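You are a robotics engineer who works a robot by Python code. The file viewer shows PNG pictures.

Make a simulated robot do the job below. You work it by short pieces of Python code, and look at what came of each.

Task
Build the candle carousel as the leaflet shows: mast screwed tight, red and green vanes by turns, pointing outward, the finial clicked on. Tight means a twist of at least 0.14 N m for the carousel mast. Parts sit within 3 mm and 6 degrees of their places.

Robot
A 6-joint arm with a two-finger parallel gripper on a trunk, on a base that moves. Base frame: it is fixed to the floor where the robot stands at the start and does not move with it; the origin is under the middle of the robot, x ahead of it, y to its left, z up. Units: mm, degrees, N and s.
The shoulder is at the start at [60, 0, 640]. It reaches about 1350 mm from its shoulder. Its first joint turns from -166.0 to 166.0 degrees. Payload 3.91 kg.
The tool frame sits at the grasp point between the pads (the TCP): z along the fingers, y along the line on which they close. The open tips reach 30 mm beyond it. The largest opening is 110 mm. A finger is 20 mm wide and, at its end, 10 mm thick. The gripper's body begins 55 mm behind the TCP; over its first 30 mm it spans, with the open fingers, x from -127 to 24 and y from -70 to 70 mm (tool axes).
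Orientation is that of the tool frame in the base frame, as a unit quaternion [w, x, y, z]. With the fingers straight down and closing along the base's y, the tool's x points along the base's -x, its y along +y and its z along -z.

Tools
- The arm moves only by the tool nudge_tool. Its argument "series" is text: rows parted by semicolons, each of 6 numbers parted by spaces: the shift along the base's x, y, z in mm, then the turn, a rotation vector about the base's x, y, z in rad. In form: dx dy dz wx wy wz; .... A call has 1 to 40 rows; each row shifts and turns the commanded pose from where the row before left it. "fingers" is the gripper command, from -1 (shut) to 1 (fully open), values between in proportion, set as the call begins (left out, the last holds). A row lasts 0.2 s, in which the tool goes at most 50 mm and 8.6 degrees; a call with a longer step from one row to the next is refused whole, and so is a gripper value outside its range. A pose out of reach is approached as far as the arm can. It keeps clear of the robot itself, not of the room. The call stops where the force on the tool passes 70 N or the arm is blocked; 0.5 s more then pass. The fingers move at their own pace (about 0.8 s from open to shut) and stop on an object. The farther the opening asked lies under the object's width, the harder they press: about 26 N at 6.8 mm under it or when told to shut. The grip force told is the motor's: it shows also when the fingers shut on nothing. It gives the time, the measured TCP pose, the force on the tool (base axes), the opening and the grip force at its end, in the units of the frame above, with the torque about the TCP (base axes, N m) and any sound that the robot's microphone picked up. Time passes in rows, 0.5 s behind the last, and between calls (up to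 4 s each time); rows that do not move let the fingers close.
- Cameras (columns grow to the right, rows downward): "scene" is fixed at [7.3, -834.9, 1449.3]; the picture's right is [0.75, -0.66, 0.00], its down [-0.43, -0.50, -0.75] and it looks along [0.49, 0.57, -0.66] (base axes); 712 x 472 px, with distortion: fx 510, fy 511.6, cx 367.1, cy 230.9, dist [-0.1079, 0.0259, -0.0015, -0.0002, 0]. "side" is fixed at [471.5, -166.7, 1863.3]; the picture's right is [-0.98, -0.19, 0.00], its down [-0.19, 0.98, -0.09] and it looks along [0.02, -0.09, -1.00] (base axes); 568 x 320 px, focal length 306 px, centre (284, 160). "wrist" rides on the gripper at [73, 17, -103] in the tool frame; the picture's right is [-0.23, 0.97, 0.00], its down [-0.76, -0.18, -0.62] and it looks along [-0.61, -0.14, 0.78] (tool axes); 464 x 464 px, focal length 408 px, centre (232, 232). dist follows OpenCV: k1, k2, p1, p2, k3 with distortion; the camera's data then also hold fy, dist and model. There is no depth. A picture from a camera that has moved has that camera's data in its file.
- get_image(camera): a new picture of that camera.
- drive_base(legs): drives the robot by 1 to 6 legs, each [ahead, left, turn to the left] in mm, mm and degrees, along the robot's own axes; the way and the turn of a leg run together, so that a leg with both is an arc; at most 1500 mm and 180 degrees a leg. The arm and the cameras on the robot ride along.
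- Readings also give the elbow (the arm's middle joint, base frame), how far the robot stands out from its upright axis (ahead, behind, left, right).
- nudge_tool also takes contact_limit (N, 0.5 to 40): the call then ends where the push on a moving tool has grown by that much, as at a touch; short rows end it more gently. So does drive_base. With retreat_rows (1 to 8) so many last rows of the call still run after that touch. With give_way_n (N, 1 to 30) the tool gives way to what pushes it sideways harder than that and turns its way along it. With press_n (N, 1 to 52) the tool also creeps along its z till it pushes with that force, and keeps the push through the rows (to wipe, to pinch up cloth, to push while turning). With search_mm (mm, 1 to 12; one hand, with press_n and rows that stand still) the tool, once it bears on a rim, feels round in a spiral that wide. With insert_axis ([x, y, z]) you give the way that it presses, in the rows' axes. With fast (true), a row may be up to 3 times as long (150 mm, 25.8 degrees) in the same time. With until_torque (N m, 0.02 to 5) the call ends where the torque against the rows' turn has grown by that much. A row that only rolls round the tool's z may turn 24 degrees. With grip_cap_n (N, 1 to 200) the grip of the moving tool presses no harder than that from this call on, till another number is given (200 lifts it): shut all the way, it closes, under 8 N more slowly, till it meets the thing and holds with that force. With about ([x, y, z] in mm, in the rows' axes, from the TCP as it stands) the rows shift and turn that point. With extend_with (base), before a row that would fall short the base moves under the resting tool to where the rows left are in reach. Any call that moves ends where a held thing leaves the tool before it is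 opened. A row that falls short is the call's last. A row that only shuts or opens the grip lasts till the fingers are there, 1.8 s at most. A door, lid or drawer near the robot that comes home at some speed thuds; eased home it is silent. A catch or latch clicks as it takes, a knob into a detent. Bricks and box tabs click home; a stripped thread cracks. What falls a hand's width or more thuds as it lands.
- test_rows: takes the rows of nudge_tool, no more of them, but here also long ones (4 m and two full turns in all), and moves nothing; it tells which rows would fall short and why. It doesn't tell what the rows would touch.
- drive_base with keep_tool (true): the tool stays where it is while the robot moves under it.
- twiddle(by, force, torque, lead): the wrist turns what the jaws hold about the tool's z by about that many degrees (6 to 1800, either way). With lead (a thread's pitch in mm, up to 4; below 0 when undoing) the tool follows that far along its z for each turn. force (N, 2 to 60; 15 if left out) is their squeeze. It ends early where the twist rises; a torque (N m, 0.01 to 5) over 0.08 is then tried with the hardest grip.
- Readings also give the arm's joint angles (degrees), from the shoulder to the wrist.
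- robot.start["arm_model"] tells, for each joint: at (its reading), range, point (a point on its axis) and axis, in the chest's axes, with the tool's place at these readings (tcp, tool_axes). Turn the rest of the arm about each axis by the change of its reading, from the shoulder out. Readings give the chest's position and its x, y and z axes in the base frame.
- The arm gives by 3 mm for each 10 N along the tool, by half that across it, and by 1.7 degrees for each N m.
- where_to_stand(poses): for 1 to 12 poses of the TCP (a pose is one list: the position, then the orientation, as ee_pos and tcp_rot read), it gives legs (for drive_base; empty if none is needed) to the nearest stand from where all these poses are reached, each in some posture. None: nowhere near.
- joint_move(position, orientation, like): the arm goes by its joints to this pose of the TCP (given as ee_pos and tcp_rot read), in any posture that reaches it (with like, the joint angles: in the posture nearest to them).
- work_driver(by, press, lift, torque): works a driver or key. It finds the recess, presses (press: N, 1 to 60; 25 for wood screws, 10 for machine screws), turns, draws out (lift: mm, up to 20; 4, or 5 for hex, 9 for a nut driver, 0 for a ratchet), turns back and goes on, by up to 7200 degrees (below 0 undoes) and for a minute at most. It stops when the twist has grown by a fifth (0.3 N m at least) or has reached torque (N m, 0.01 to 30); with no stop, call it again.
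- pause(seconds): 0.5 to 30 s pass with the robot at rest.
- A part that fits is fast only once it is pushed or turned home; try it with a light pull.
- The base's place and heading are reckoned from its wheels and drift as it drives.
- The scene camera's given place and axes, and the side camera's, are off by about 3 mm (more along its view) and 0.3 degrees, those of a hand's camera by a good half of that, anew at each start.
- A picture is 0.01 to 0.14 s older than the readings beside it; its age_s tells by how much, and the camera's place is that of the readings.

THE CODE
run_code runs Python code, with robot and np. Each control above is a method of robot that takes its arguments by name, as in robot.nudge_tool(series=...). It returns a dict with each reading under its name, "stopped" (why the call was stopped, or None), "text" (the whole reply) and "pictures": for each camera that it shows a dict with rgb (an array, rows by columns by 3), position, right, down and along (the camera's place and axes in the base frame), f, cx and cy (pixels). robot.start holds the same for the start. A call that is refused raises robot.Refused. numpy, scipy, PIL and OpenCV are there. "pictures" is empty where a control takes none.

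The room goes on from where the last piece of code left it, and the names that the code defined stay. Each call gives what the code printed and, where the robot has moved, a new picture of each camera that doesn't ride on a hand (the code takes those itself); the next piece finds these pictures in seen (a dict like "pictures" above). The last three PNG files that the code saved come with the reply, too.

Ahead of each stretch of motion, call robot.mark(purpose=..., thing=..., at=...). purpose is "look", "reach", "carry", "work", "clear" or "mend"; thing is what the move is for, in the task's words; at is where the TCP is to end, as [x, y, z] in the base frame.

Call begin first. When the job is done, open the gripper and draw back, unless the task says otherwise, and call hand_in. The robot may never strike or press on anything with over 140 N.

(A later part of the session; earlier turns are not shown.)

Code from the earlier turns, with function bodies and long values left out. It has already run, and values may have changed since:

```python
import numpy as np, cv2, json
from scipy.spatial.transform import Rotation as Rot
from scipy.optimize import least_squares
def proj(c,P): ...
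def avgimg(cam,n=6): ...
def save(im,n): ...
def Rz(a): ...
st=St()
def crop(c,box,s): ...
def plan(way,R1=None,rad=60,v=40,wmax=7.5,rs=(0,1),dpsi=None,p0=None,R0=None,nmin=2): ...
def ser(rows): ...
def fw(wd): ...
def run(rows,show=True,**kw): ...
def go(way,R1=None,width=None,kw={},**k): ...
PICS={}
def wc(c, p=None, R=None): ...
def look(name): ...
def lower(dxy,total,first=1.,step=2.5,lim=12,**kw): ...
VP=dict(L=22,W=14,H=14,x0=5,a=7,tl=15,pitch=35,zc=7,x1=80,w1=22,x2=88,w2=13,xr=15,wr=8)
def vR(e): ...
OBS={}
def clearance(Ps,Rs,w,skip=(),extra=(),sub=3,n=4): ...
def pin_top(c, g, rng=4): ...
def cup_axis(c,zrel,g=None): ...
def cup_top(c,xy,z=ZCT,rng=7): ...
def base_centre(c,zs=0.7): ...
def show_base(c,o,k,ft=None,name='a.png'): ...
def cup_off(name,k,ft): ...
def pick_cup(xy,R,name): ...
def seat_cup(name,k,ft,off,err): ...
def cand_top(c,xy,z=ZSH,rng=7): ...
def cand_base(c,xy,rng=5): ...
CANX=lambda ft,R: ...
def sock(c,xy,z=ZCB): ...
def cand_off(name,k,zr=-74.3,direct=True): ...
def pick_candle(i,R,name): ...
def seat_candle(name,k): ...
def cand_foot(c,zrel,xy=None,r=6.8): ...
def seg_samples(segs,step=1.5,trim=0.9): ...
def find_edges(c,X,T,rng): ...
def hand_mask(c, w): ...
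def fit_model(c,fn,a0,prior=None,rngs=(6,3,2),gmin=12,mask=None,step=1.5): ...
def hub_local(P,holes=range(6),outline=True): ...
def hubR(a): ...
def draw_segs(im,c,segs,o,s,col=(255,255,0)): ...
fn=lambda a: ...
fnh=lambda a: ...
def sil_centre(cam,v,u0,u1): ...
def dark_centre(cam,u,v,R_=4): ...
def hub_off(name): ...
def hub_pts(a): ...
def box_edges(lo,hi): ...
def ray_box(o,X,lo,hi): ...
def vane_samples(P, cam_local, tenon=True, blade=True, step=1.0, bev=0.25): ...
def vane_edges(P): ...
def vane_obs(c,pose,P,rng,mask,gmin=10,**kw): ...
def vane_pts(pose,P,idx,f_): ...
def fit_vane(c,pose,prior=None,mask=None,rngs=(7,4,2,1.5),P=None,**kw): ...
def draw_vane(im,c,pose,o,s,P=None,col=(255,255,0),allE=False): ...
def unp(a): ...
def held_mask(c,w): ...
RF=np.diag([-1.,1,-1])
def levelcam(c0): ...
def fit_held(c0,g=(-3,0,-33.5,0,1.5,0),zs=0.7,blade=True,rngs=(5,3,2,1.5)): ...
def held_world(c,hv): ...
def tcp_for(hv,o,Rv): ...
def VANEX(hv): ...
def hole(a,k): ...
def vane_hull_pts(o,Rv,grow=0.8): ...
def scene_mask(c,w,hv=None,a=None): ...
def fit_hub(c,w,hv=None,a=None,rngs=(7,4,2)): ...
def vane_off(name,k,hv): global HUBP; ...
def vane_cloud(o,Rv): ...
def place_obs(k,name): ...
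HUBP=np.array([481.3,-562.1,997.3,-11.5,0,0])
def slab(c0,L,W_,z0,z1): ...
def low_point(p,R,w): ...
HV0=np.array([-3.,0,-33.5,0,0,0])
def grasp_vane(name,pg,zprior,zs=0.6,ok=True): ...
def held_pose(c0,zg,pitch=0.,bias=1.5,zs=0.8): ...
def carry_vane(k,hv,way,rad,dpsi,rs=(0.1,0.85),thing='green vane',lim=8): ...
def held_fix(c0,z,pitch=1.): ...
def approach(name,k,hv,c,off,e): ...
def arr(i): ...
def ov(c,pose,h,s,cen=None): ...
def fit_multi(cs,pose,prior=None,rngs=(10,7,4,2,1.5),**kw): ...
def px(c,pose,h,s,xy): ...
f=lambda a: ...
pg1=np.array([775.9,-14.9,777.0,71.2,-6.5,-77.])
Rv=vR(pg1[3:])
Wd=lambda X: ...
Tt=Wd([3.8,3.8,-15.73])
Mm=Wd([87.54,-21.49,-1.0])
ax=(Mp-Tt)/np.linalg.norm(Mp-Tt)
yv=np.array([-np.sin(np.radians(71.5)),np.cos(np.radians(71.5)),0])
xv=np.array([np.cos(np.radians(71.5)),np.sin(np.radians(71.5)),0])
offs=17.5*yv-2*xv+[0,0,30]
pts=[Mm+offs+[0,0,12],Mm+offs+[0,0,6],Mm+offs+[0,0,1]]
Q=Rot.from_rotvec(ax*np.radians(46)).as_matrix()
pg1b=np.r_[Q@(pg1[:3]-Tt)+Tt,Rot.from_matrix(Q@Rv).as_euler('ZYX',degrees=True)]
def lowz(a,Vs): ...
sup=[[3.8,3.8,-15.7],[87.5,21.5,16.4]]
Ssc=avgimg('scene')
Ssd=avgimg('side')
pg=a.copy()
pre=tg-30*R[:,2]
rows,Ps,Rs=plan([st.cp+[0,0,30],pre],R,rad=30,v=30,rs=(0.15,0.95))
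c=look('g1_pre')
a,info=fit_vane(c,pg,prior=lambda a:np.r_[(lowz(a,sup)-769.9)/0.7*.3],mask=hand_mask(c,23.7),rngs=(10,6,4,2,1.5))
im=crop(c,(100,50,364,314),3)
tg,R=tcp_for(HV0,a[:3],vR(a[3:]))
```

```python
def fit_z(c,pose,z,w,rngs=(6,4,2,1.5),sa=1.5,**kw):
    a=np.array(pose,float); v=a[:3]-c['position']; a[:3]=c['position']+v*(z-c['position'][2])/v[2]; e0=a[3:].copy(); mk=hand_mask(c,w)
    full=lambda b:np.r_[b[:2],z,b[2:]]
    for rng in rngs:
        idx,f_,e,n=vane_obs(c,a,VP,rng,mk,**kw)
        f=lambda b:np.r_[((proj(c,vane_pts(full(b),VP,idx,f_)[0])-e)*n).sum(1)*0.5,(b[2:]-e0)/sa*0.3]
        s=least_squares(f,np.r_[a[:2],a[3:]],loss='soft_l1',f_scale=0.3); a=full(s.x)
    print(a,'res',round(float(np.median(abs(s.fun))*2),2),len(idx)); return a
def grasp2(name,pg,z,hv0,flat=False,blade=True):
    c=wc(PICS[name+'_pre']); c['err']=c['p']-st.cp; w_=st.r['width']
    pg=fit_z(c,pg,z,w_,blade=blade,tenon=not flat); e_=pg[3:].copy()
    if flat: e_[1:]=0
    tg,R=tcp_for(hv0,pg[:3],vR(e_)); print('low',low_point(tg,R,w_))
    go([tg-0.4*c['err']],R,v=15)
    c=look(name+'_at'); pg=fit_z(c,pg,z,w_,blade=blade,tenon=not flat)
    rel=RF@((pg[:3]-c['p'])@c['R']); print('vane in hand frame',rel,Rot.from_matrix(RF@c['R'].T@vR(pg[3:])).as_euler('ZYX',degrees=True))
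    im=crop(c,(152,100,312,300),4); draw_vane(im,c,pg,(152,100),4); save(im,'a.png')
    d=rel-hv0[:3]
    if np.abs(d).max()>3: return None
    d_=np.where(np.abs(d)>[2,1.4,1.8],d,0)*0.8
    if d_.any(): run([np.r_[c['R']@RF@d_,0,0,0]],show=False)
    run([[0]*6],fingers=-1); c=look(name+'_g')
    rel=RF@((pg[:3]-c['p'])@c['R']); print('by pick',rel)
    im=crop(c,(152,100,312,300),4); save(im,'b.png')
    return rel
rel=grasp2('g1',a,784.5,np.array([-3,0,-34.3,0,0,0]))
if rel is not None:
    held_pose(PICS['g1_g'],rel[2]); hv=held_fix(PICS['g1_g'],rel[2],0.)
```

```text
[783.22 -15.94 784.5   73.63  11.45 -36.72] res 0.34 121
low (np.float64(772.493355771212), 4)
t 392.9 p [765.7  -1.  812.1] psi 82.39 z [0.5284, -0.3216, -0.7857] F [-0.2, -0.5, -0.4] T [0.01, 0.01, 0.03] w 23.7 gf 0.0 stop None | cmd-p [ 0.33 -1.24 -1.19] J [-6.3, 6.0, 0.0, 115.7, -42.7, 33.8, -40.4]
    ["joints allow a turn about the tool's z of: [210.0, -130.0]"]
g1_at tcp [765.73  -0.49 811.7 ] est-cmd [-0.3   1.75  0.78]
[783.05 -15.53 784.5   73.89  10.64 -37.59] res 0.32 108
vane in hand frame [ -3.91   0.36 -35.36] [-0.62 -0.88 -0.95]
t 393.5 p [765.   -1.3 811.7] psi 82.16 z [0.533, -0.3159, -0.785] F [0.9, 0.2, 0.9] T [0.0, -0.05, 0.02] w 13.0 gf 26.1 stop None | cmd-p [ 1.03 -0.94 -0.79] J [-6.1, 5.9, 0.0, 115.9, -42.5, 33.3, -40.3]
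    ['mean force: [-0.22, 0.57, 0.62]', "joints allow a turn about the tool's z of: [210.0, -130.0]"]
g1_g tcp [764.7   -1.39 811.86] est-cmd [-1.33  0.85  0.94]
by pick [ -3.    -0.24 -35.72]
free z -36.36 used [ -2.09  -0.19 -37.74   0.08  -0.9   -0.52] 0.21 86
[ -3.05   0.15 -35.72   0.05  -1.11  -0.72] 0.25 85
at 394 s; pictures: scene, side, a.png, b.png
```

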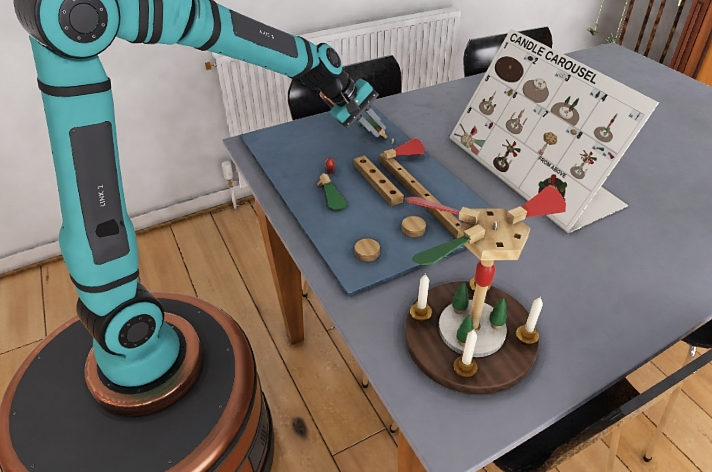

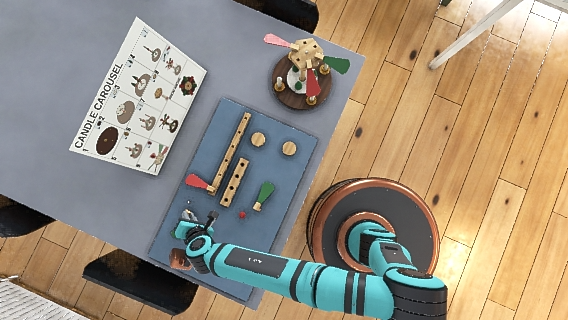

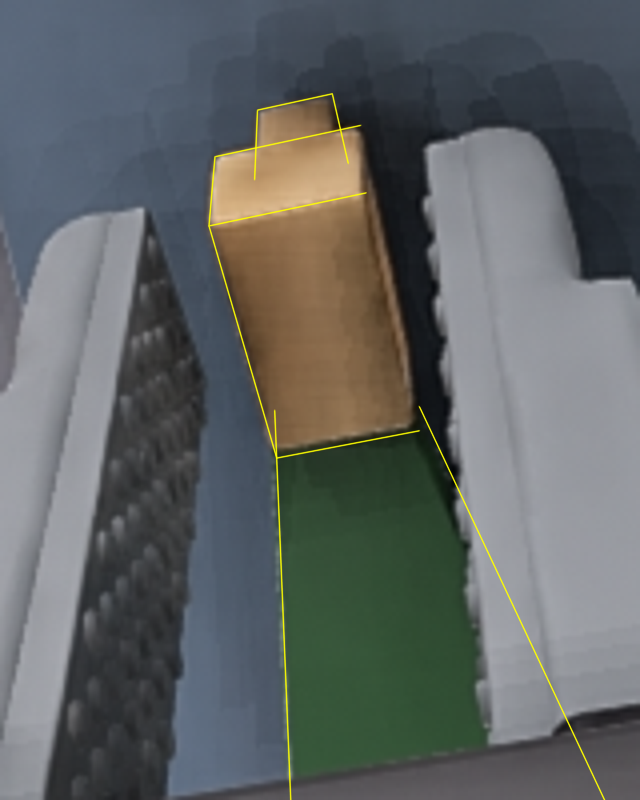

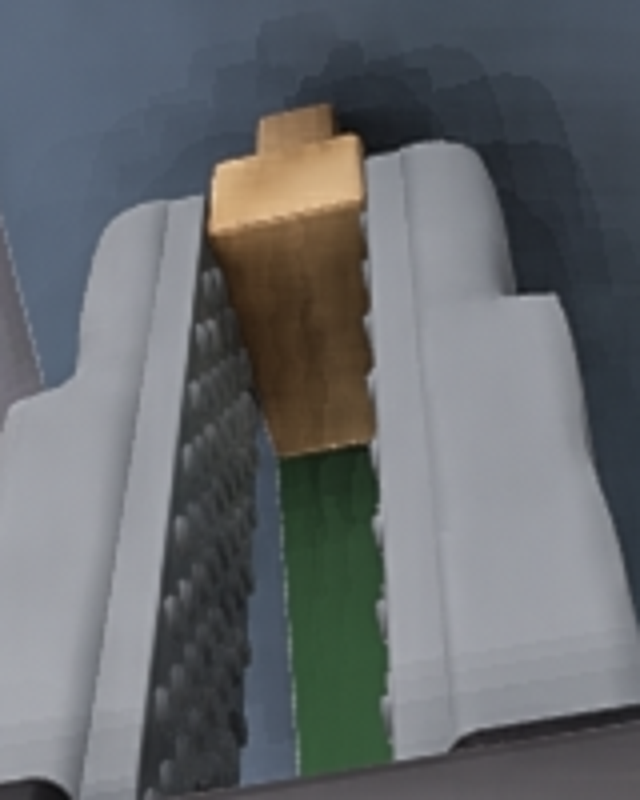

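```python
OBS.pop('g1',None)
ok=carry_vane(1,hv,lambda p,tg:[p+[-5,0,90],np.r_[p[:2]+0.6*(tg[:2]-p[:2]),1105],tg+[0,0,45]],rad=50,dpsi=-24,rs=(0.06,0.7))
if ok:
    c=look('g1_h'); held_pose(PICS['g1_h'],-35.7); hv=held_fix(PICS['g1_h'],-35.7,hv[4])
    c,off,e=vane_off('g1_o',1,hv); print(c['err'])
```

```text
23 [('hub', (12.6, 11, 21)), ('v2', (17.0, 11, 21)), ('v0', (18.7, 11, 21)), ('mast', (25.6, 11, 21))]
every row is in reach
t 399.1 p [ 505.  -532.3 1062.3] psi 50.46 z [-0.011, -0.0096, -0.9999] F [0.5, 0.9, -0.2] T [0.0, -0.02, -0.01] w 12.9 gf 25.9 stop None | cmd-p [-1.11 -1.49 -0.96] J [50.0, 9.5, 0.0, 79.8, -0.9, 90.4, -100.5]
    ["joints allow a turn about the tool's z of: [270.0, -70.0]"]
g1_h tcp [ 504.98 -532.91 1061.49] est-cmd [1.09 0.88 0.15]
free z -36.96 used [ -1.85  -0.32 -38.22   0.04   0.22  -0.02] 0.26 86
[ -3.04   0.05 -35.7    0.03  -0.08  -0.03] 0.37 86
g1_o tcp [ 504.98 -532.91 1061.49] est-cmd [1.09 0.88 0.15]
hub [ 481.13 -561.01  997.59  -10.13   -0.09    0.31] 0.14 88 
  off [ -0.76  -0.99 -12.67] rad/tan [-1.24 -0.05] vane yaw,pitch,roll rel [0.67 0.6  0.  ]
[1.09 0.88 0.15]
at 399 s; pictures: scene, side, a.png
```

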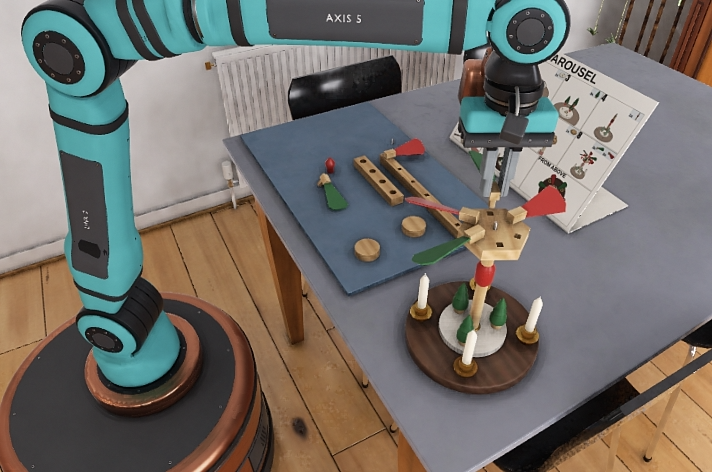

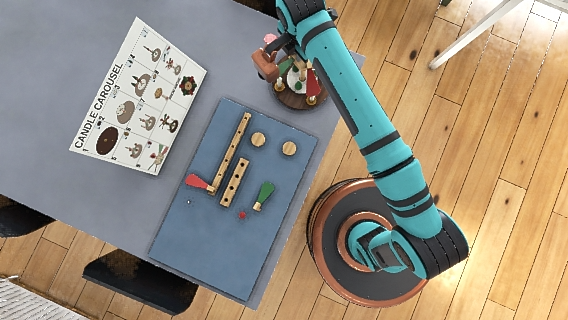

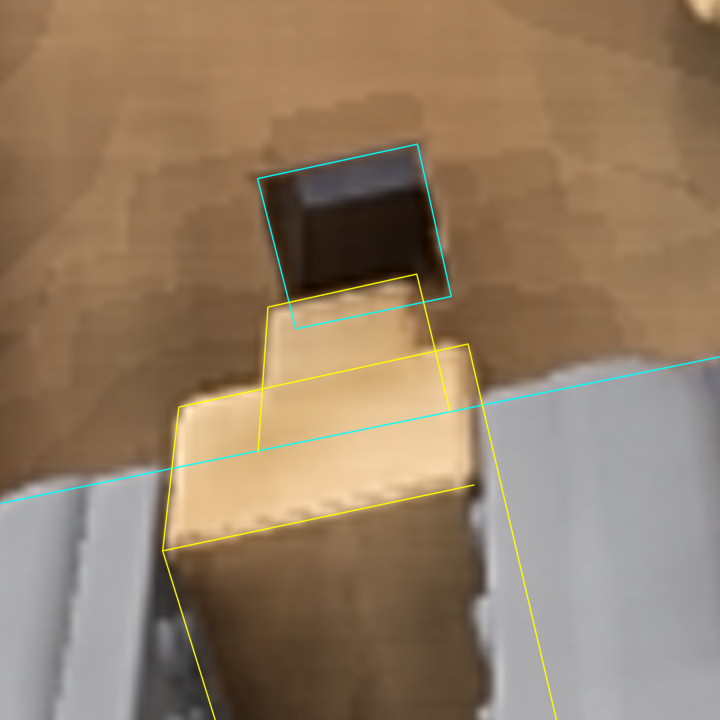

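```python
hv=held_fix(PICS['g1_h'],-36.5,0.)
c,off,e=vane_off('g1_o',1,hv)
c,off,e=approach('g1_o2',1,hv,c,off,e)
```

```text
[ -2.69  -0.05 -36.5    0.03   0.05  -0.07] 0.36 87
g1_o tcp [ 504.98 -532.91 1061.49] est-cmd [1.09 0.88 0.15]
hub [ 481.13 -561.01  997.6   -10.11   -0.06    0.3 ] 0.14 88 
  off [ -1.04  -1.15 -11.83] rad/tan [-1.55  0.05] vane yaw,pitch,roll rel [ 0.66  0.75 -0.  ]
t 400.1 p [ 503.4 -535.3 1053. ] psi 49.65 z [-0.0045, 0.0001, -1.0] F [-0.2, -0.6, -0.6] T [-0.01, -0.02, 0.03] w 12.9 gf 25.7 stop None | cmd-p [-0.53  0.16 -0.5 ] J [50.4, 9.5, 0.0, 80.6, -0.1, 89.9, -100.0]
    ["joints allow a turn about the tool's z of: [270.0, -70.0]"]
g1_o2 tcp [ 502.58 -535.42 1052.67] est-cmd [-0.29 -0.28  0.17]
hub [ 480.4  -562.5   996.29   -9.96   -0.09    0.02] 0.16 87 
  off [ 0.14 -0.66 -4.21] rad/tan [-0.42 -0.53] vane yaw,pitch,roll rel [-0.39  0.13  0.23]
[-0.29 -0.28  0.17]
at 400 s; pictures: scene, side, a.png
```

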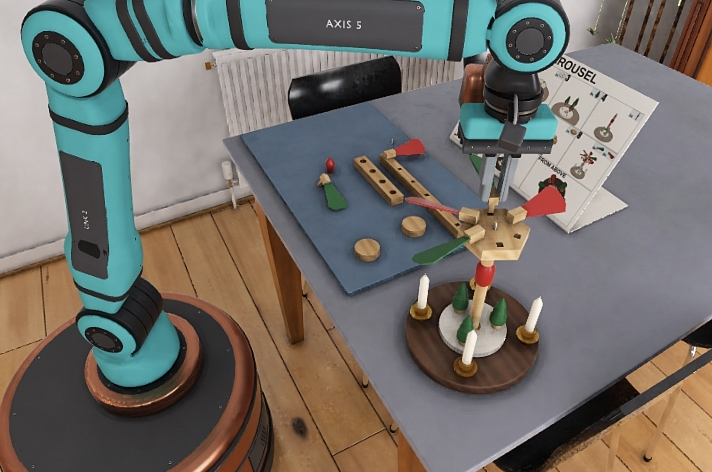

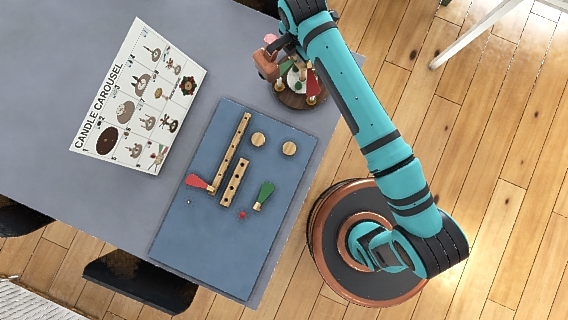

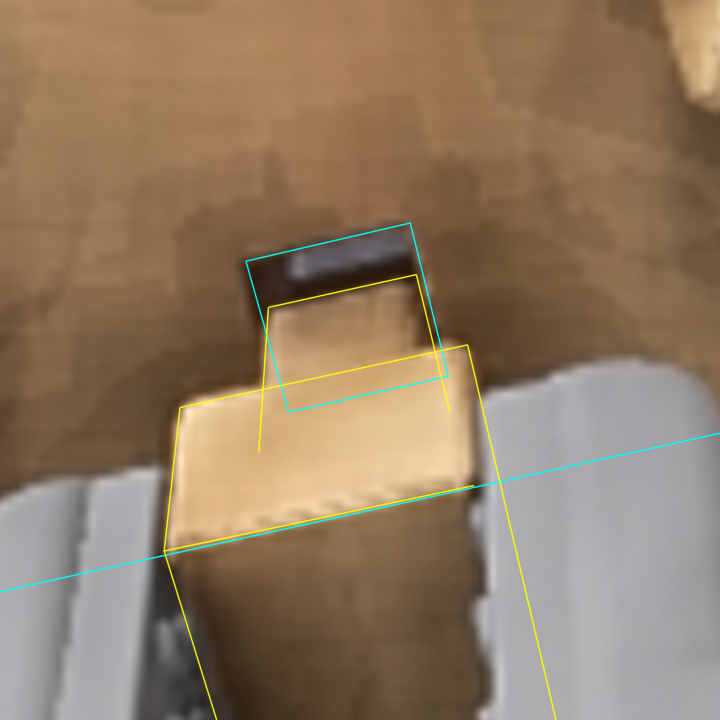

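```python
rad_=Rz(HUBP[3]+60)[:2,0]
r=lower(off[:2]*.85-0.25*rad_+0.15*c['err'][:2], -off[2]+15.7+2., first=.5, step=2., lim=6)
c,off,e=vane_off('g1_in',1,hv); print(c['err'],'block above hub',-off[2]+VP['tl'])
```

```text
t 403.5 p [ 503.1 -535.4 1035.3] psi 49.65 z [-0.0045, 0.0001, -1.0] F [0.7, -0.5, 0.1] T [-0.02, 0.02, -0.01] w 12.9 gf 25.8 stop stopped in row 12: the force on the tool changed by as much as was asked; the commanded pose now lies on the row's line, as far along as the tool got | cmd-p [-0.31 -0.54 -4.71] J [50.4, 9.4, 0.0, 82.8, -0.1, 87.8, -100.0]
    ["joints allow a turn about the tool's z of: [270.0, -70.0]", "stopped in row 12: the force on the tool changed by as much as was asked; the commanded pose now lies on the row's line, as far along as the tool got"]
g1_in tcp [ 502.73 -535.23 1034.59] est-cmd [-0.06  0.71 -0.71]
hub [ 480.52 -561.3   997.54  -10.29   -1.62    0.39] 0.14 82 
  off [ 0.27  0.17 14.35] rad/tan [ 0.3 -0.1] vane yaw,pitch,roll rel [-0.06 -1.31  0.98]
[-0.06  0.71 -0.71] block above hub 1.3847696043986488
at 403 s; pictures: scene, side, a.png
```

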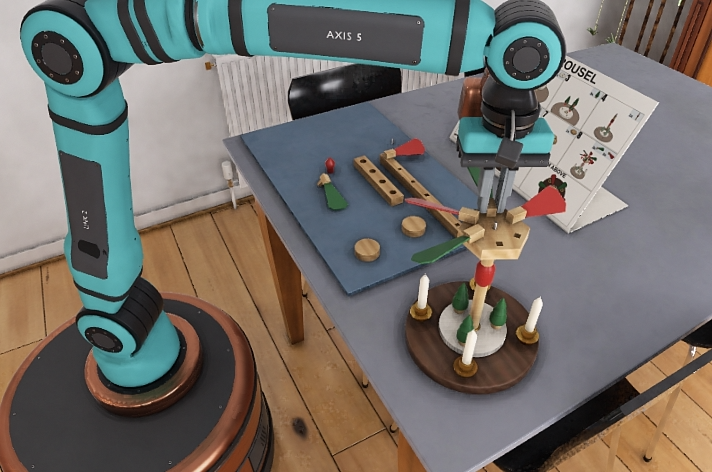

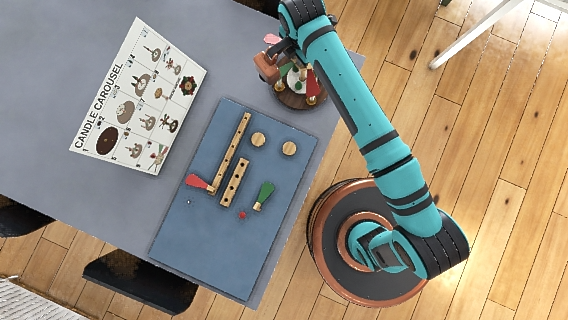

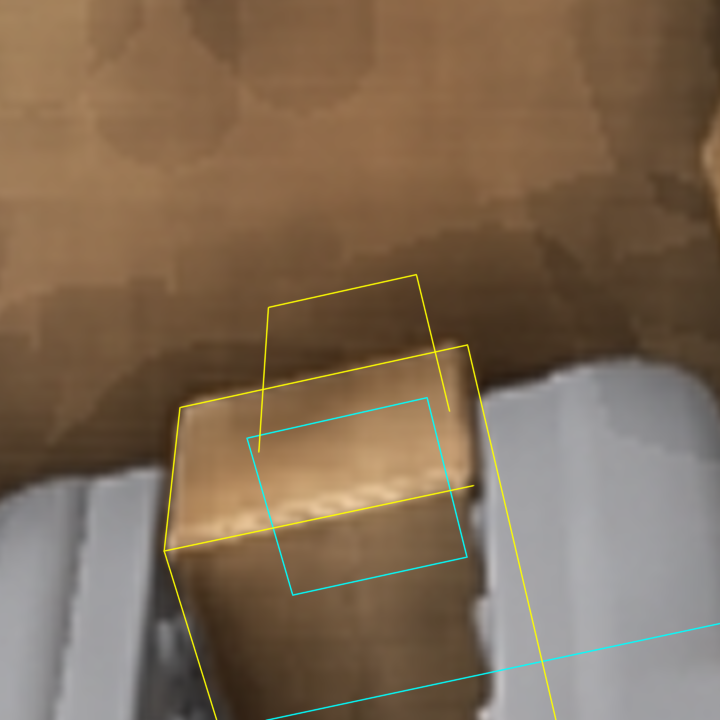

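```python
place_obs(1,'g1')
tg,R=tcp_for(HV0,np.array([712.1,-110.1,790.3]),Rz(-12.5)); tg=tg+[0,0,30]
p=st.cp.copy()
way=[p+[0,0,75],np.r_[p[:2]+0.42*(tg[:2]-p[:2]),1095],tg+[0,0,70],tg]
rows,Ps,Rs=plan(way,R,rad=50,v=44,dpsi=-62,rs=(0.12,0.88),p0=p)
cl=clearance(Ps[3:],Rs[3:],22); print(len(rows),cl,clearance([p],[st.cR],22,skip=['v1','hub'])); t_=robot.test_rows(series=ser(rows))['text']; print(t_); print(Ps[:5])
if cl[0][1][0]>10 and t_.startswith('every row'):
    robot.mark(purpose='clear',thing='green vane',at=(p+[0,0,60]).round().tolist())
    run([[0]*6],fingers=fw(22))
    c=look('g1_rel')
    robot.mark(purpose='reach',thing='red vane',at=(tg-[0,0,30]).round().tolist())
    run(rows)
    c=look('r3_pre'); print(c['err'])
    pg=np.r_[712.1,-110.1,790.3,-12.5,1.7,0]
    im=crop(c,(0,0,464,464),2); draw_vane(im,c,pg,(0,0),2); save(im,'a.png')
```

```text
17 [('r3', (20.2, 4, 14)), ('vrack', (33.4, 4, 14)), ('crack', (51.4, 4, 14)), ('v1', (57.8, 5, 2))] [('v2', (3.2, 4, 0)), ('v0', (4.2, 5, 0)), ('mast', (23.1, 4, 0)), ('v3', (30.8, 4, 0))]
every row is in reach
[[ 502.79 -535.94 1035.3 ]
 [ 502.79 -535.94 1046.51]
 [ 503.53 -534.45 1076.67]
 [ 515.4  -510.66 1105.06]
 [ 534.57 -472.27 1104.85]]
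t 404.0 p [ 503.  -535.4 1034.4] psi 49.65 z [-0.0045, 0.0001, -1.0] F [0.7, 0.7, 0.5] T [0.01, 0.01, 0.0] w 21.8 gf 0.2 stop None | cmd-p [-0.21 -0.54  0.9 ] J [50.4, 9.4, 0.0, 82.9, -0.1, 87.8, -100.1]
    ['mean force: [-0.02, 0.04, 0.42]', "joints allow a turn about the tool's z of: [270.0, -70.0]"]
g1_rel tcp [ 502.44 -535.1  1033.88] est-cmd [-0.35  0.84 -1.42]
t 407.9 p [ 714.1 -108.9  852.3] psi -12.17 z [0.0002, 0.002, -1.0] F [-0.6, 0.1, -0.3] T [-0.01, 0.01, 0.03] w 21.8 gf 0.0 stop None | cmd-p [ 0.93 -1.85  1.5 ] J [9.5, 8.5, 0.0, 103.1, 0.2, 68.2, 2.7]
    ["joints allow a turn about the tool's z of: [170.0, -170.0]"]
r3_pre tcp [ 713.86 -108.1   852.41] est-cmd [-1.17  2.65 -1.39]
[-1.17  2.65 -1.39]
at 408 s; pictures: scene, side, a.png
```

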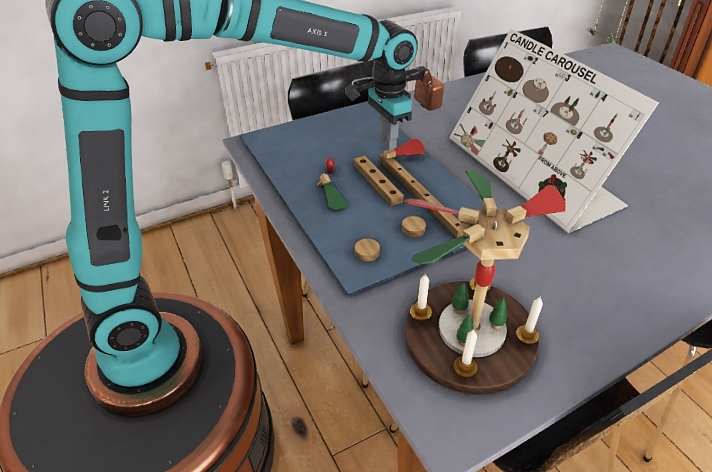

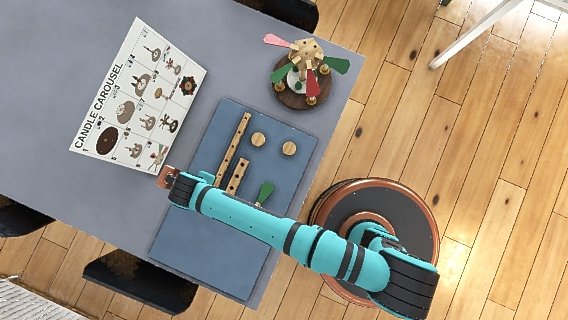

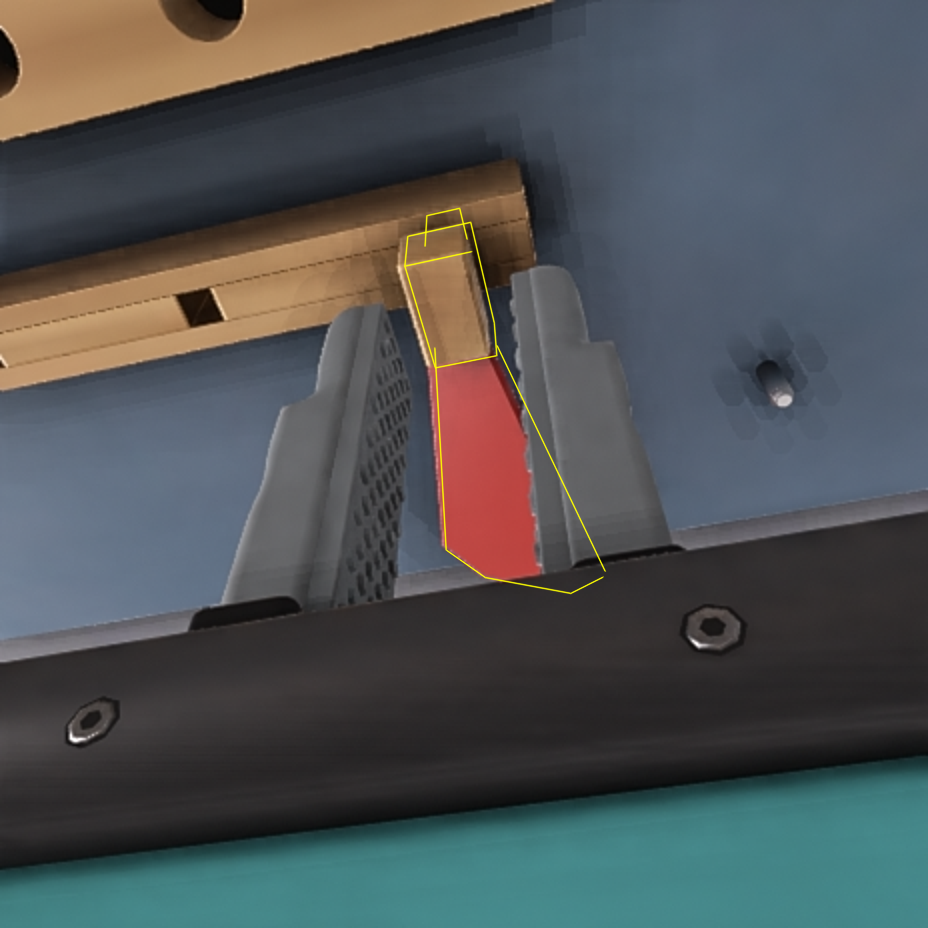

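```python
rel=grasp2('r3',pg,790.4,np.array([-3,0,-33.8,0,0,0]),flat=True,blade=False)
if rel is not None:
    held_pose(PICS['r3_g'],rel[2],1.5); hv=held_fix(PICS['r3_g'],rel[2],1.5)
```

```text
[ 711.49 -111.29  790.4   -12.23    1.1     1.5 ] res 0.16 113
low (np.float64(794.1999999999999), 4)
t 409.3 p [ 714.7 -109.7  823.4] psi -12.17 z [0.0002, 0.002, -1.0] F [0.3, 1.0, 0.8] T [0.02, -0.01, 0.0] w 21.8 gf 0.2 stop None | cmd-p [ 0.19 -3.28  1.35] J [9.6, 9.4, 0.0, 105.1, 0.2, 65.3, 2.5]
    ["joints allow a turn about the tool's z of: [170.0, -170.0]"]
r3_at tcp [ 715.01 -109.63  823.4 ] est-cmd [ 0.12  3.36 -1.35]
[ 711.84 -110.68  790.4   -12.65    3.19    1.04] res 0.2 86
vane in hand frame [ -2.85  -1.77 -33.  ] [-0.51  3.14  0.91]
t 411.1 p [ 713.7 -112.3  823.6] psi -12.17 z [0.0002, 0.002, -1.0] F [0.2, 0.3, 0.2] T [0.0, -0.03, 0.03] w 12.9 gf 26.4 stop None | cmd-p [ 0.89 -2.07  1.15] J [9.8, 9.5, 0.0, 105.0, 0.2, 65.3, 2.3]
    ['mean force: [0.29, 0.37, 0.37]', "joints allow a turn about the tool's z of: [170.0, -170.0]"]
r3_g tcp [ 713.93 -112.08  823.22] est-cmd [-0.66  2.28 -1.53]
by pick [ -2.3    0.83 -32.83]
free z -35.33 used [ -2.32  -0.5  -34.44  -0.38   1.83   0.03] 0.42 81
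[ -3.12  -0.16 -32.83  -0.09   1.49  -0.04] 0.42 79
at 411 s; pictures: scene, side, a.png, b.png
```

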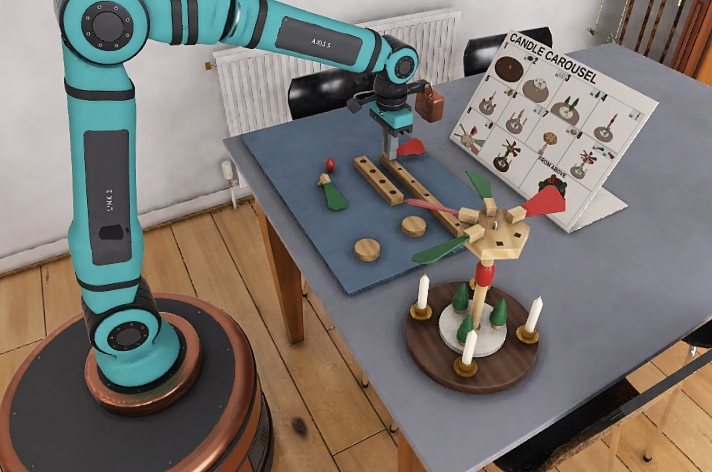

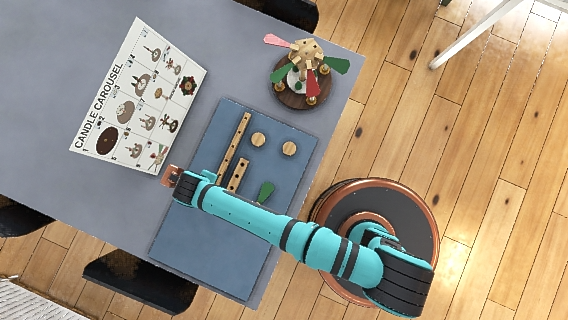

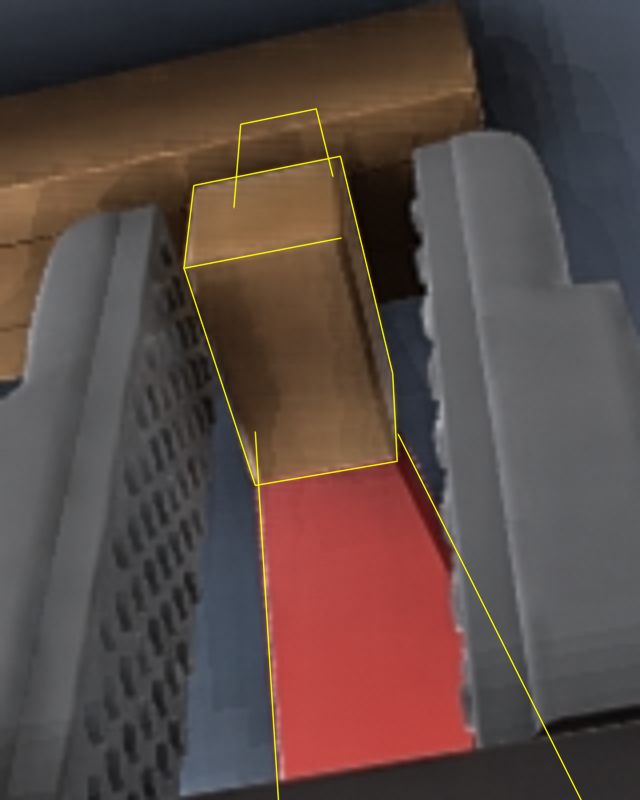

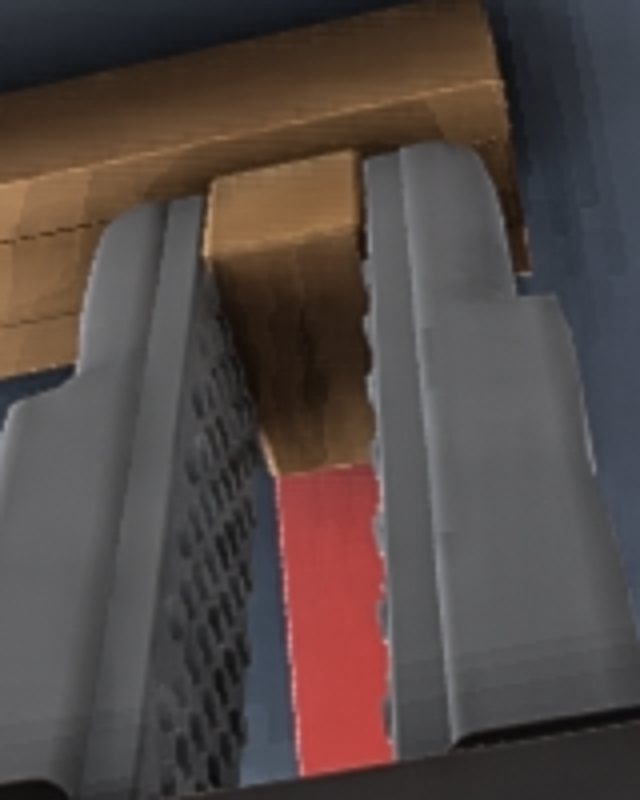

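```python
OBS.pop('r3',None)
ok=carry_vane(4,hv,lambda p,tg:[p+[0,0,85],np.r_[p[:2]+0.55*(tg[:2]-p[:2]),1105],tg+[0,0,45]],rad=40,dpsi=-118,thing='red vane',rs=(0.12,0.85))
if ok:
    c=look('r3_h'); held_pose(PICS['r3_h'],-33.,1.5); hv=held_fix(PICS['r3_h'],-33.0,hv[4])
    c,off,e=vane_off('r3_o',4,hv); print(c['err'])
```

```text
25 [('hub', (13.2, 11, 23)), ('v3', (17.8, 11, 23)), ('vrack', (21.3, 11, 0)), ('mast', (25.2, 11, 23))]
every row is in reach
t 417.1 p [ 459.7 -587.1 1056.9] psi -130.20 z [-0.0168, -0.0255, -0.9995] F [-0.5, -0.3, 0.4] T [0.02, 0.01, 0.0] w 12.9 gf 25.9 stop None | cmd-p [-1.06 -0.24  2.27] J [55.3, 10.9, 0.0, 78.6, -1.5, 89.8, 74.9]
    ["joints allow a turn about the tool's z of: [90.0, -240.0]"]
r3_h tcp [ 459.3  -587.39 1056.96] est-cmd [ 0.65 -0.05 -2.2 ]
free z -31.62 used [ -3.62   0.21 -32.13   0.01   0.79   0.42] 0.22 91
[ -3.19   0.08 -33.     0.02   0.89   0.64] 0.2 91
r3_o tcp [ 459.3  -587.39 1056.96] est-cmd [ 0.65 -0.05 -2.2 ]
hub [ 479.85 -562.01  997.78   -9.98   -2.15   -0.22] 0.17 93 
  off [-1.29 -0.35 -9.54] rad/tan [ 1.09 -0.76] vane yaw,pitch,roll rel [-0.19  0.72 -1.42]
[ 0.65 -0.05 -2.2 ]
at 417 s; pictures: scene, side, a.png
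```

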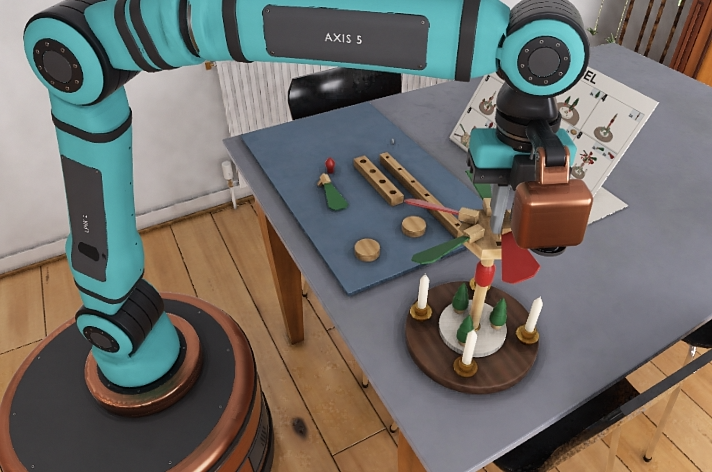

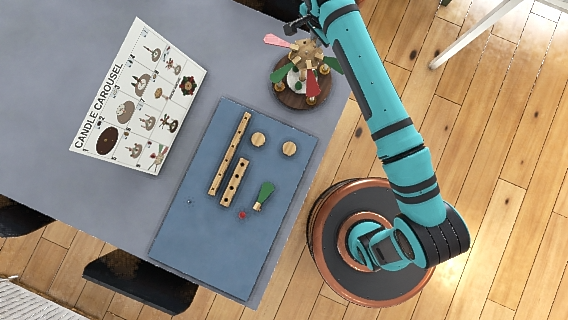

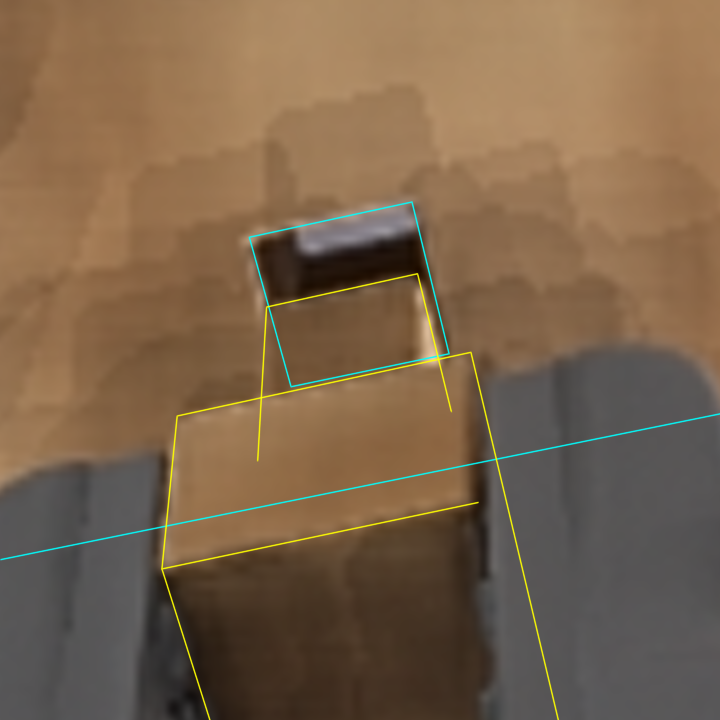

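```python
c,off,e=approach('r3_o2',4,hv,c,off,e)
if np.abs((off@Rz(HUBP[3]+240))[:2]).max()<0.8:
    r=lower(off[:2]*.85+0.15*c['err'][:2], -off[2]+15.7+2.3, first=.4, step=2., lim=6)
    c,off,e=vane_off('r3_in',4,hv); print(c['err'],'block above hub',-off[2]+VP['tl'])
```

```text
t 418.2 p [ 460.5 -586.8 1053.2] psi -130.20 z [-0.0241, -0.0288, -0.9993] F [1.3, -0.3, 0.2] T [0.02, 0.01, -0.01] w 12.9 gf 25.9 stop None | cmd-p [-2.48 -0.44 -0.57] J [55.2, 10.7, 0.0, 79.2, -2.1, 89.3, 75.1]
    ["joints allow a turn about the tool's z of: [90.0, -240.0]"]
r3_o2 tcp [ 459.95 -586.56 1052.48] est-cmd [ 1.94  0.68 -0.15]
hub [ 481.22 -562.22  997.25  -10.04   -1.88   -0.31] 0.16 91 
  off [-0.29 -1.13 -5.72] rad/tan [1.05 0.51] vane yaw,pitch,roll rel [-0.17 -0.   -1.41]
[ 1.94  0.68 -0.15]
at 418 s; pictures: scene, side, a.png
```

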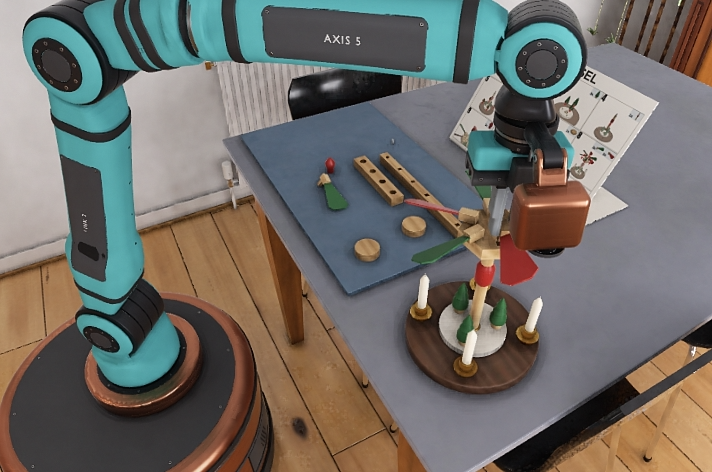

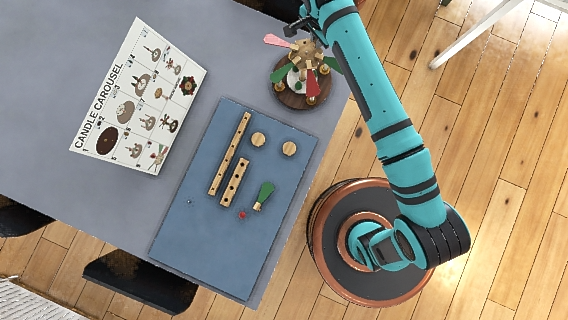

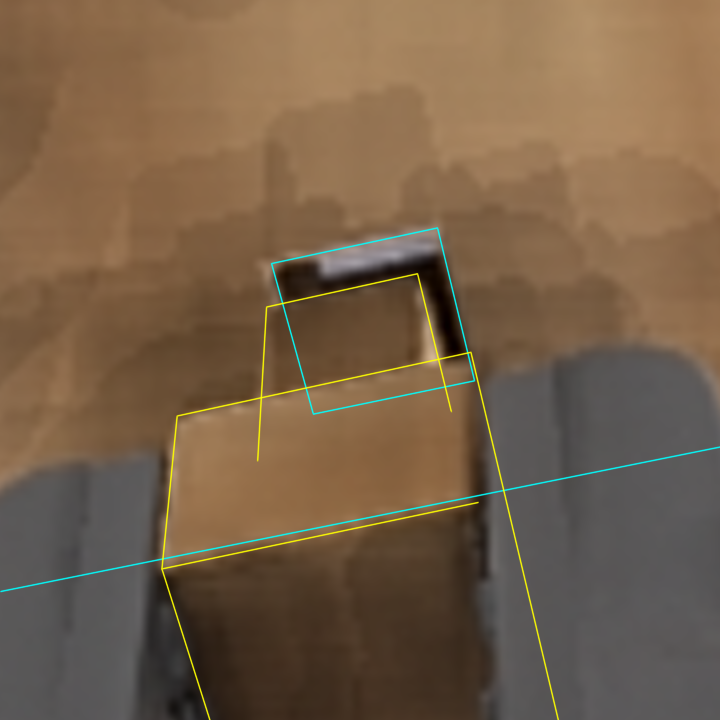

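```python
run([np.r_[off[:2]*.9+0.2*c['err'][:2],-3.2,0,0,0]])
c,off,e=vane_off('r3_o3',4,hv); print(c['err'])
if np.abs((off@Rz(HUBP[3]+240))[:2]).max()<0.8:
    r=lower(off[:2]*.85+0.1*c['err'][:2], -off[2]+15.7+2.3, first=.3, step=2., lim=6)
    c,off,e=vane_off('r3_in',4,hv); print(c['err'],'block above hub',-off[2]+VP['tl'])
```

```text
t 418.7 p [ 459.8 -587.4 1049.2] psi -130.20 z [-0.0231, -0.0262, -0.9994] F [0.1, -0.6, 0.0] T [0.04, -0.03, 0.02] w 12.9 gf 25.9 stop None | cmd-p [-1.66 -0.72  0.23] J [55.2, 10.8, 0.0, 79.5, -2.0, 88.9, 75.0]
    ["joints allow a turn about the tool's z of: [90.0, -240.0]"]
r3_o3 tcp [ 459.49 -587.39 1049.08] est-cmd [ 1.35  0.72 -0.35]
hub [ 480.33 -562.03  997.23  -10.01   -1.92   -0.2 ] 0.15 85 
  off [-0.7  -0.22 -2.28] rad/tan [ 0.61 -0.39] vane yaw,pitch,roll rel [-0.21  0.19 -1.44]
[ 1.35  0.72 -0.35]
t 421.2 p [ 459.7 -586.1 1029.9] psi -130.20 z [-0.0241, -0.0288, -0.9993] F [-0.5, 0.4, 2.3] T [-0.01, 0.01, -0.02] w 12.9 gf 26.4 stop None | cmd-p [-2.01 -2.13 -0.75] J [55.3, 10.6, 0.0, 81.7, -2.1, 87.0, 75.0]
    ["joints allow a turn about the tool's z of: [90.0, -240.0]"]
r3_in tcp [ 459.16 -586.61 1029.59] est-cmd [1.48 1.62 0.45]
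hub [ 481.47 -561.38  995.59  -11.59   -0.11   -0.02] 0.09 81 
  off [ 0.12  0.33 14.86] rad/tan [-0.33 -0.13] vane yaw,pitch,roll rel [ 1.42 -1.18 -0.04]
[1.48 1.62 0.45] block above hub 0.8663914368047116
at 421 s; pictures: scene, side, a.png
```

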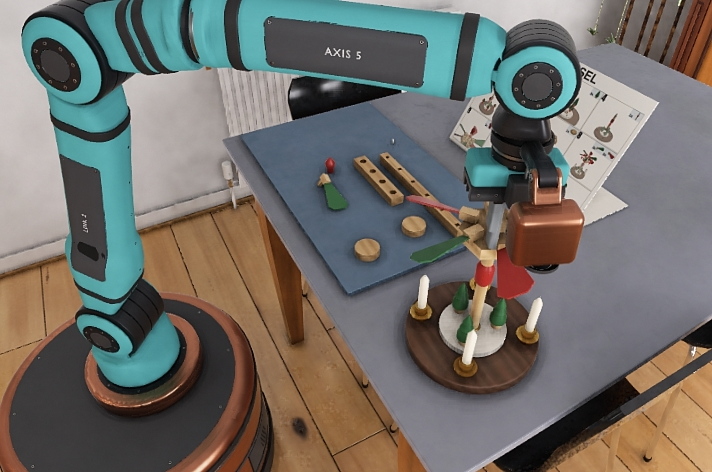

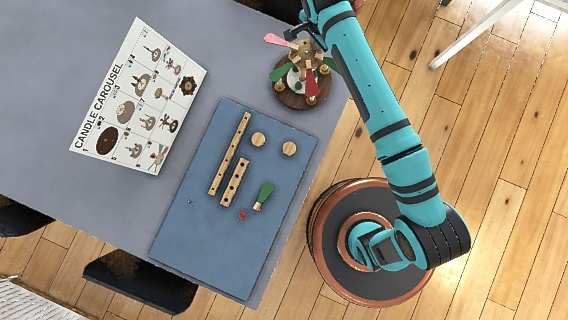

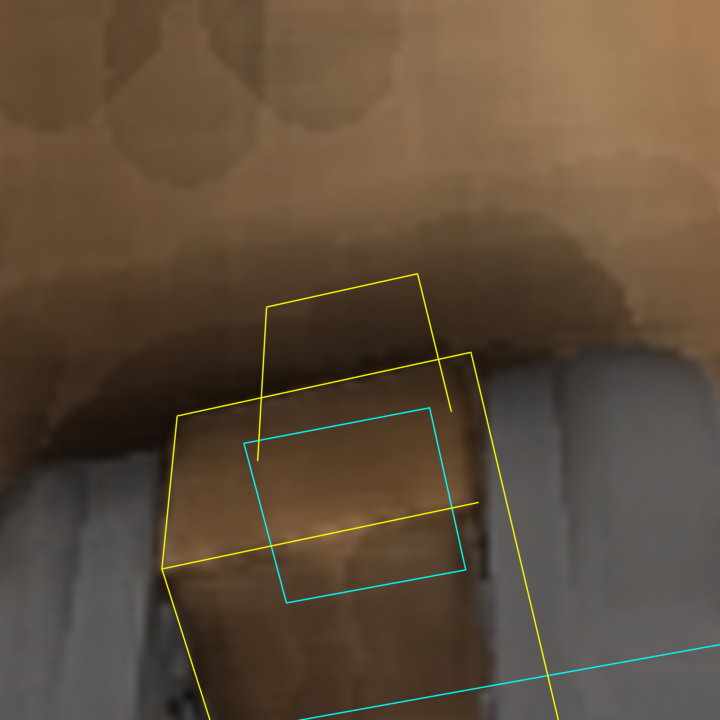

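```python
HUBP[2]=997.0
place_obs(4,'r3')
pg=np.r_[547.7,-76.1,784.5,-108.,11,-36.5]
hv0=np.array([-3,0,-34.,0,0,0])
tg,R=tcp_for(hv0,pg[:3],vR(pg[3:])); pre=tg-30*R[:,2]
p=st.cp+[0,0,1]
way=[p+[0,0,78],np.r_[p[:2]+0.45*(pre[:2]-p[:2]),1100],pre-50*R[:,2]+[0,0,15],pre]
rows,Ps,Rs=plan(way,R,rad=45,v=44,dpsi=28,rs=(0.22,0.9),p0=p)
cl=clearance(Ps[3:],Rs[3:],22); print(len(rows),cl,clearance([tg],[R],22,skip=['g2']),low_point(tg,R,22),clearance([p],[st.cR],22,skip=['v4','hub'])); t_=robot.test_rows(series=ser(rows))['text']; print(t_); print(Ps[:5],tg,pre)
print(robot.test_rows(series=ser(np.vstack([rows,np.r_[tg-pre,0,0,0]])))['text'])
```

```text
18 [('g2', (22.1, 4, 15)), ('finial', (32.7, 4, 15)), ('crack', (47.7, 1, 15)), ('v1', (54.6, 1, 8))] [('crack', (26.9, 0, 0)), ('finial', (29.9, 4, 0)), ('vrack', (60.3, 0, 0)), ('stand', (68.8, 1, 0))] (np.float64(772.9140554910425), 4) [('v3', (5.6, 5, 0)), ('mast', (25.2, 5, 0)), ('v0', (32.4, 4, 0)), ('v2', (33.2, 5, 0))]
every row is in reach
[[ 457.69 -588.23 1030.15]
 [ 457.69 -588.23 1041.38]
 [ 457.8  -587.78 1071.65]
 [ 463.21 -566.17 1103.56]
 [ 473.6  -524.67 1105.79]] [564.41 -90.11 810.76] [ 579.96 -100.    834.43]
every row is in reach
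at 421 s; pictures: scene, side
```

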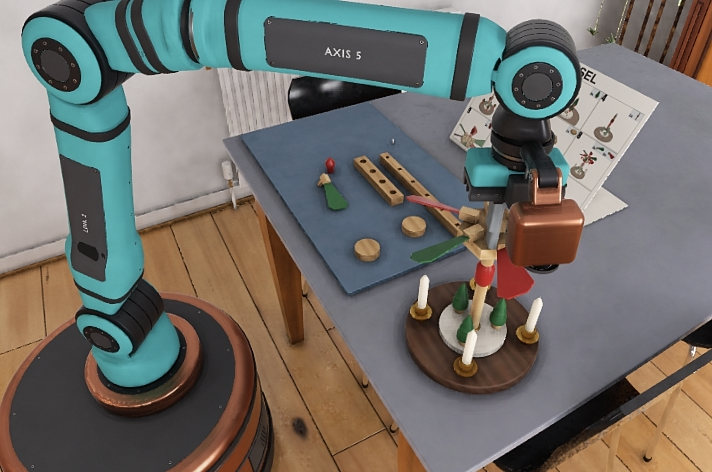

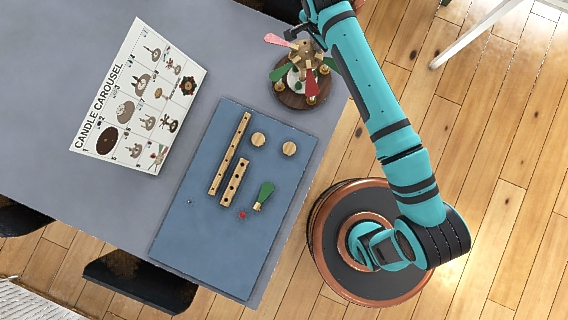

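```python
robot.mark(purpose='clear',thing='red vane',at=(p+[0,0,60]).round().tolist())
run([[0,0,1,0,0,0]],fingers=fw(22))
c=look('r3_rel')
robot.mark(purpose='reach',thing='green vane',at=tg.round().tolist())
run(rows)
c=look('g2_pre'); print(c['err'])
a=fit_z(c,pg,784.5,21.8,rngs=(10,6,4,2,1.5))
im=crop(c,(100,50,364,314),3); draw_vane(im,c,a,(100,50),3); save(im,'a.png')
```

```text
t 421.8 p [ 459.2 -585.7 1029.4] psi -130.20 z [-0.0259, -0.0297, -0.9992] F [-0.2, 0.4, 0.3] T [0.02, -0.03, 0.03] w 22.0 gf 0.0 stop None | cmd-p [-1.51 -2.53  0.75] J [55.3, 10.6, 0.0, 81.8, -2.1, 87.0, 75.0]
    ["joints allow a turn about the tool's z of: [90.0, -240.0]"]
r3_rel tcp [ 458.66 -586.23 1029.16] est-cmd [ 0.97  2.   -0.98]
t 426.0 p [583.  -98.5 831.7] psi -100.15 z [-0.52, 0.329, -0.7882] F [-0.2, -1.1, 1.3] T [-0.03, -0.02, -0.01] w 22.0 gf 0.0 stop None | cmd-p [-3.04 -1.5   2.73] J [14.8, 9.6, 0.0, 108.9, 10.8, 97.9, 87.7]
    ["joints allow a turn about the tool's z of: [80.0, -260.0]"]
g2_pre tcp [582.3  -98.37 831.09] est-cmd [ 2.34  1.63 -3.34]
[ 2.34  1.63 -3.34]
[ 546.81  -75.35  784.5  -109.05   11.61  -36.63] res 0.24 161
at 426 s; pictures: scene, side, a.png
```

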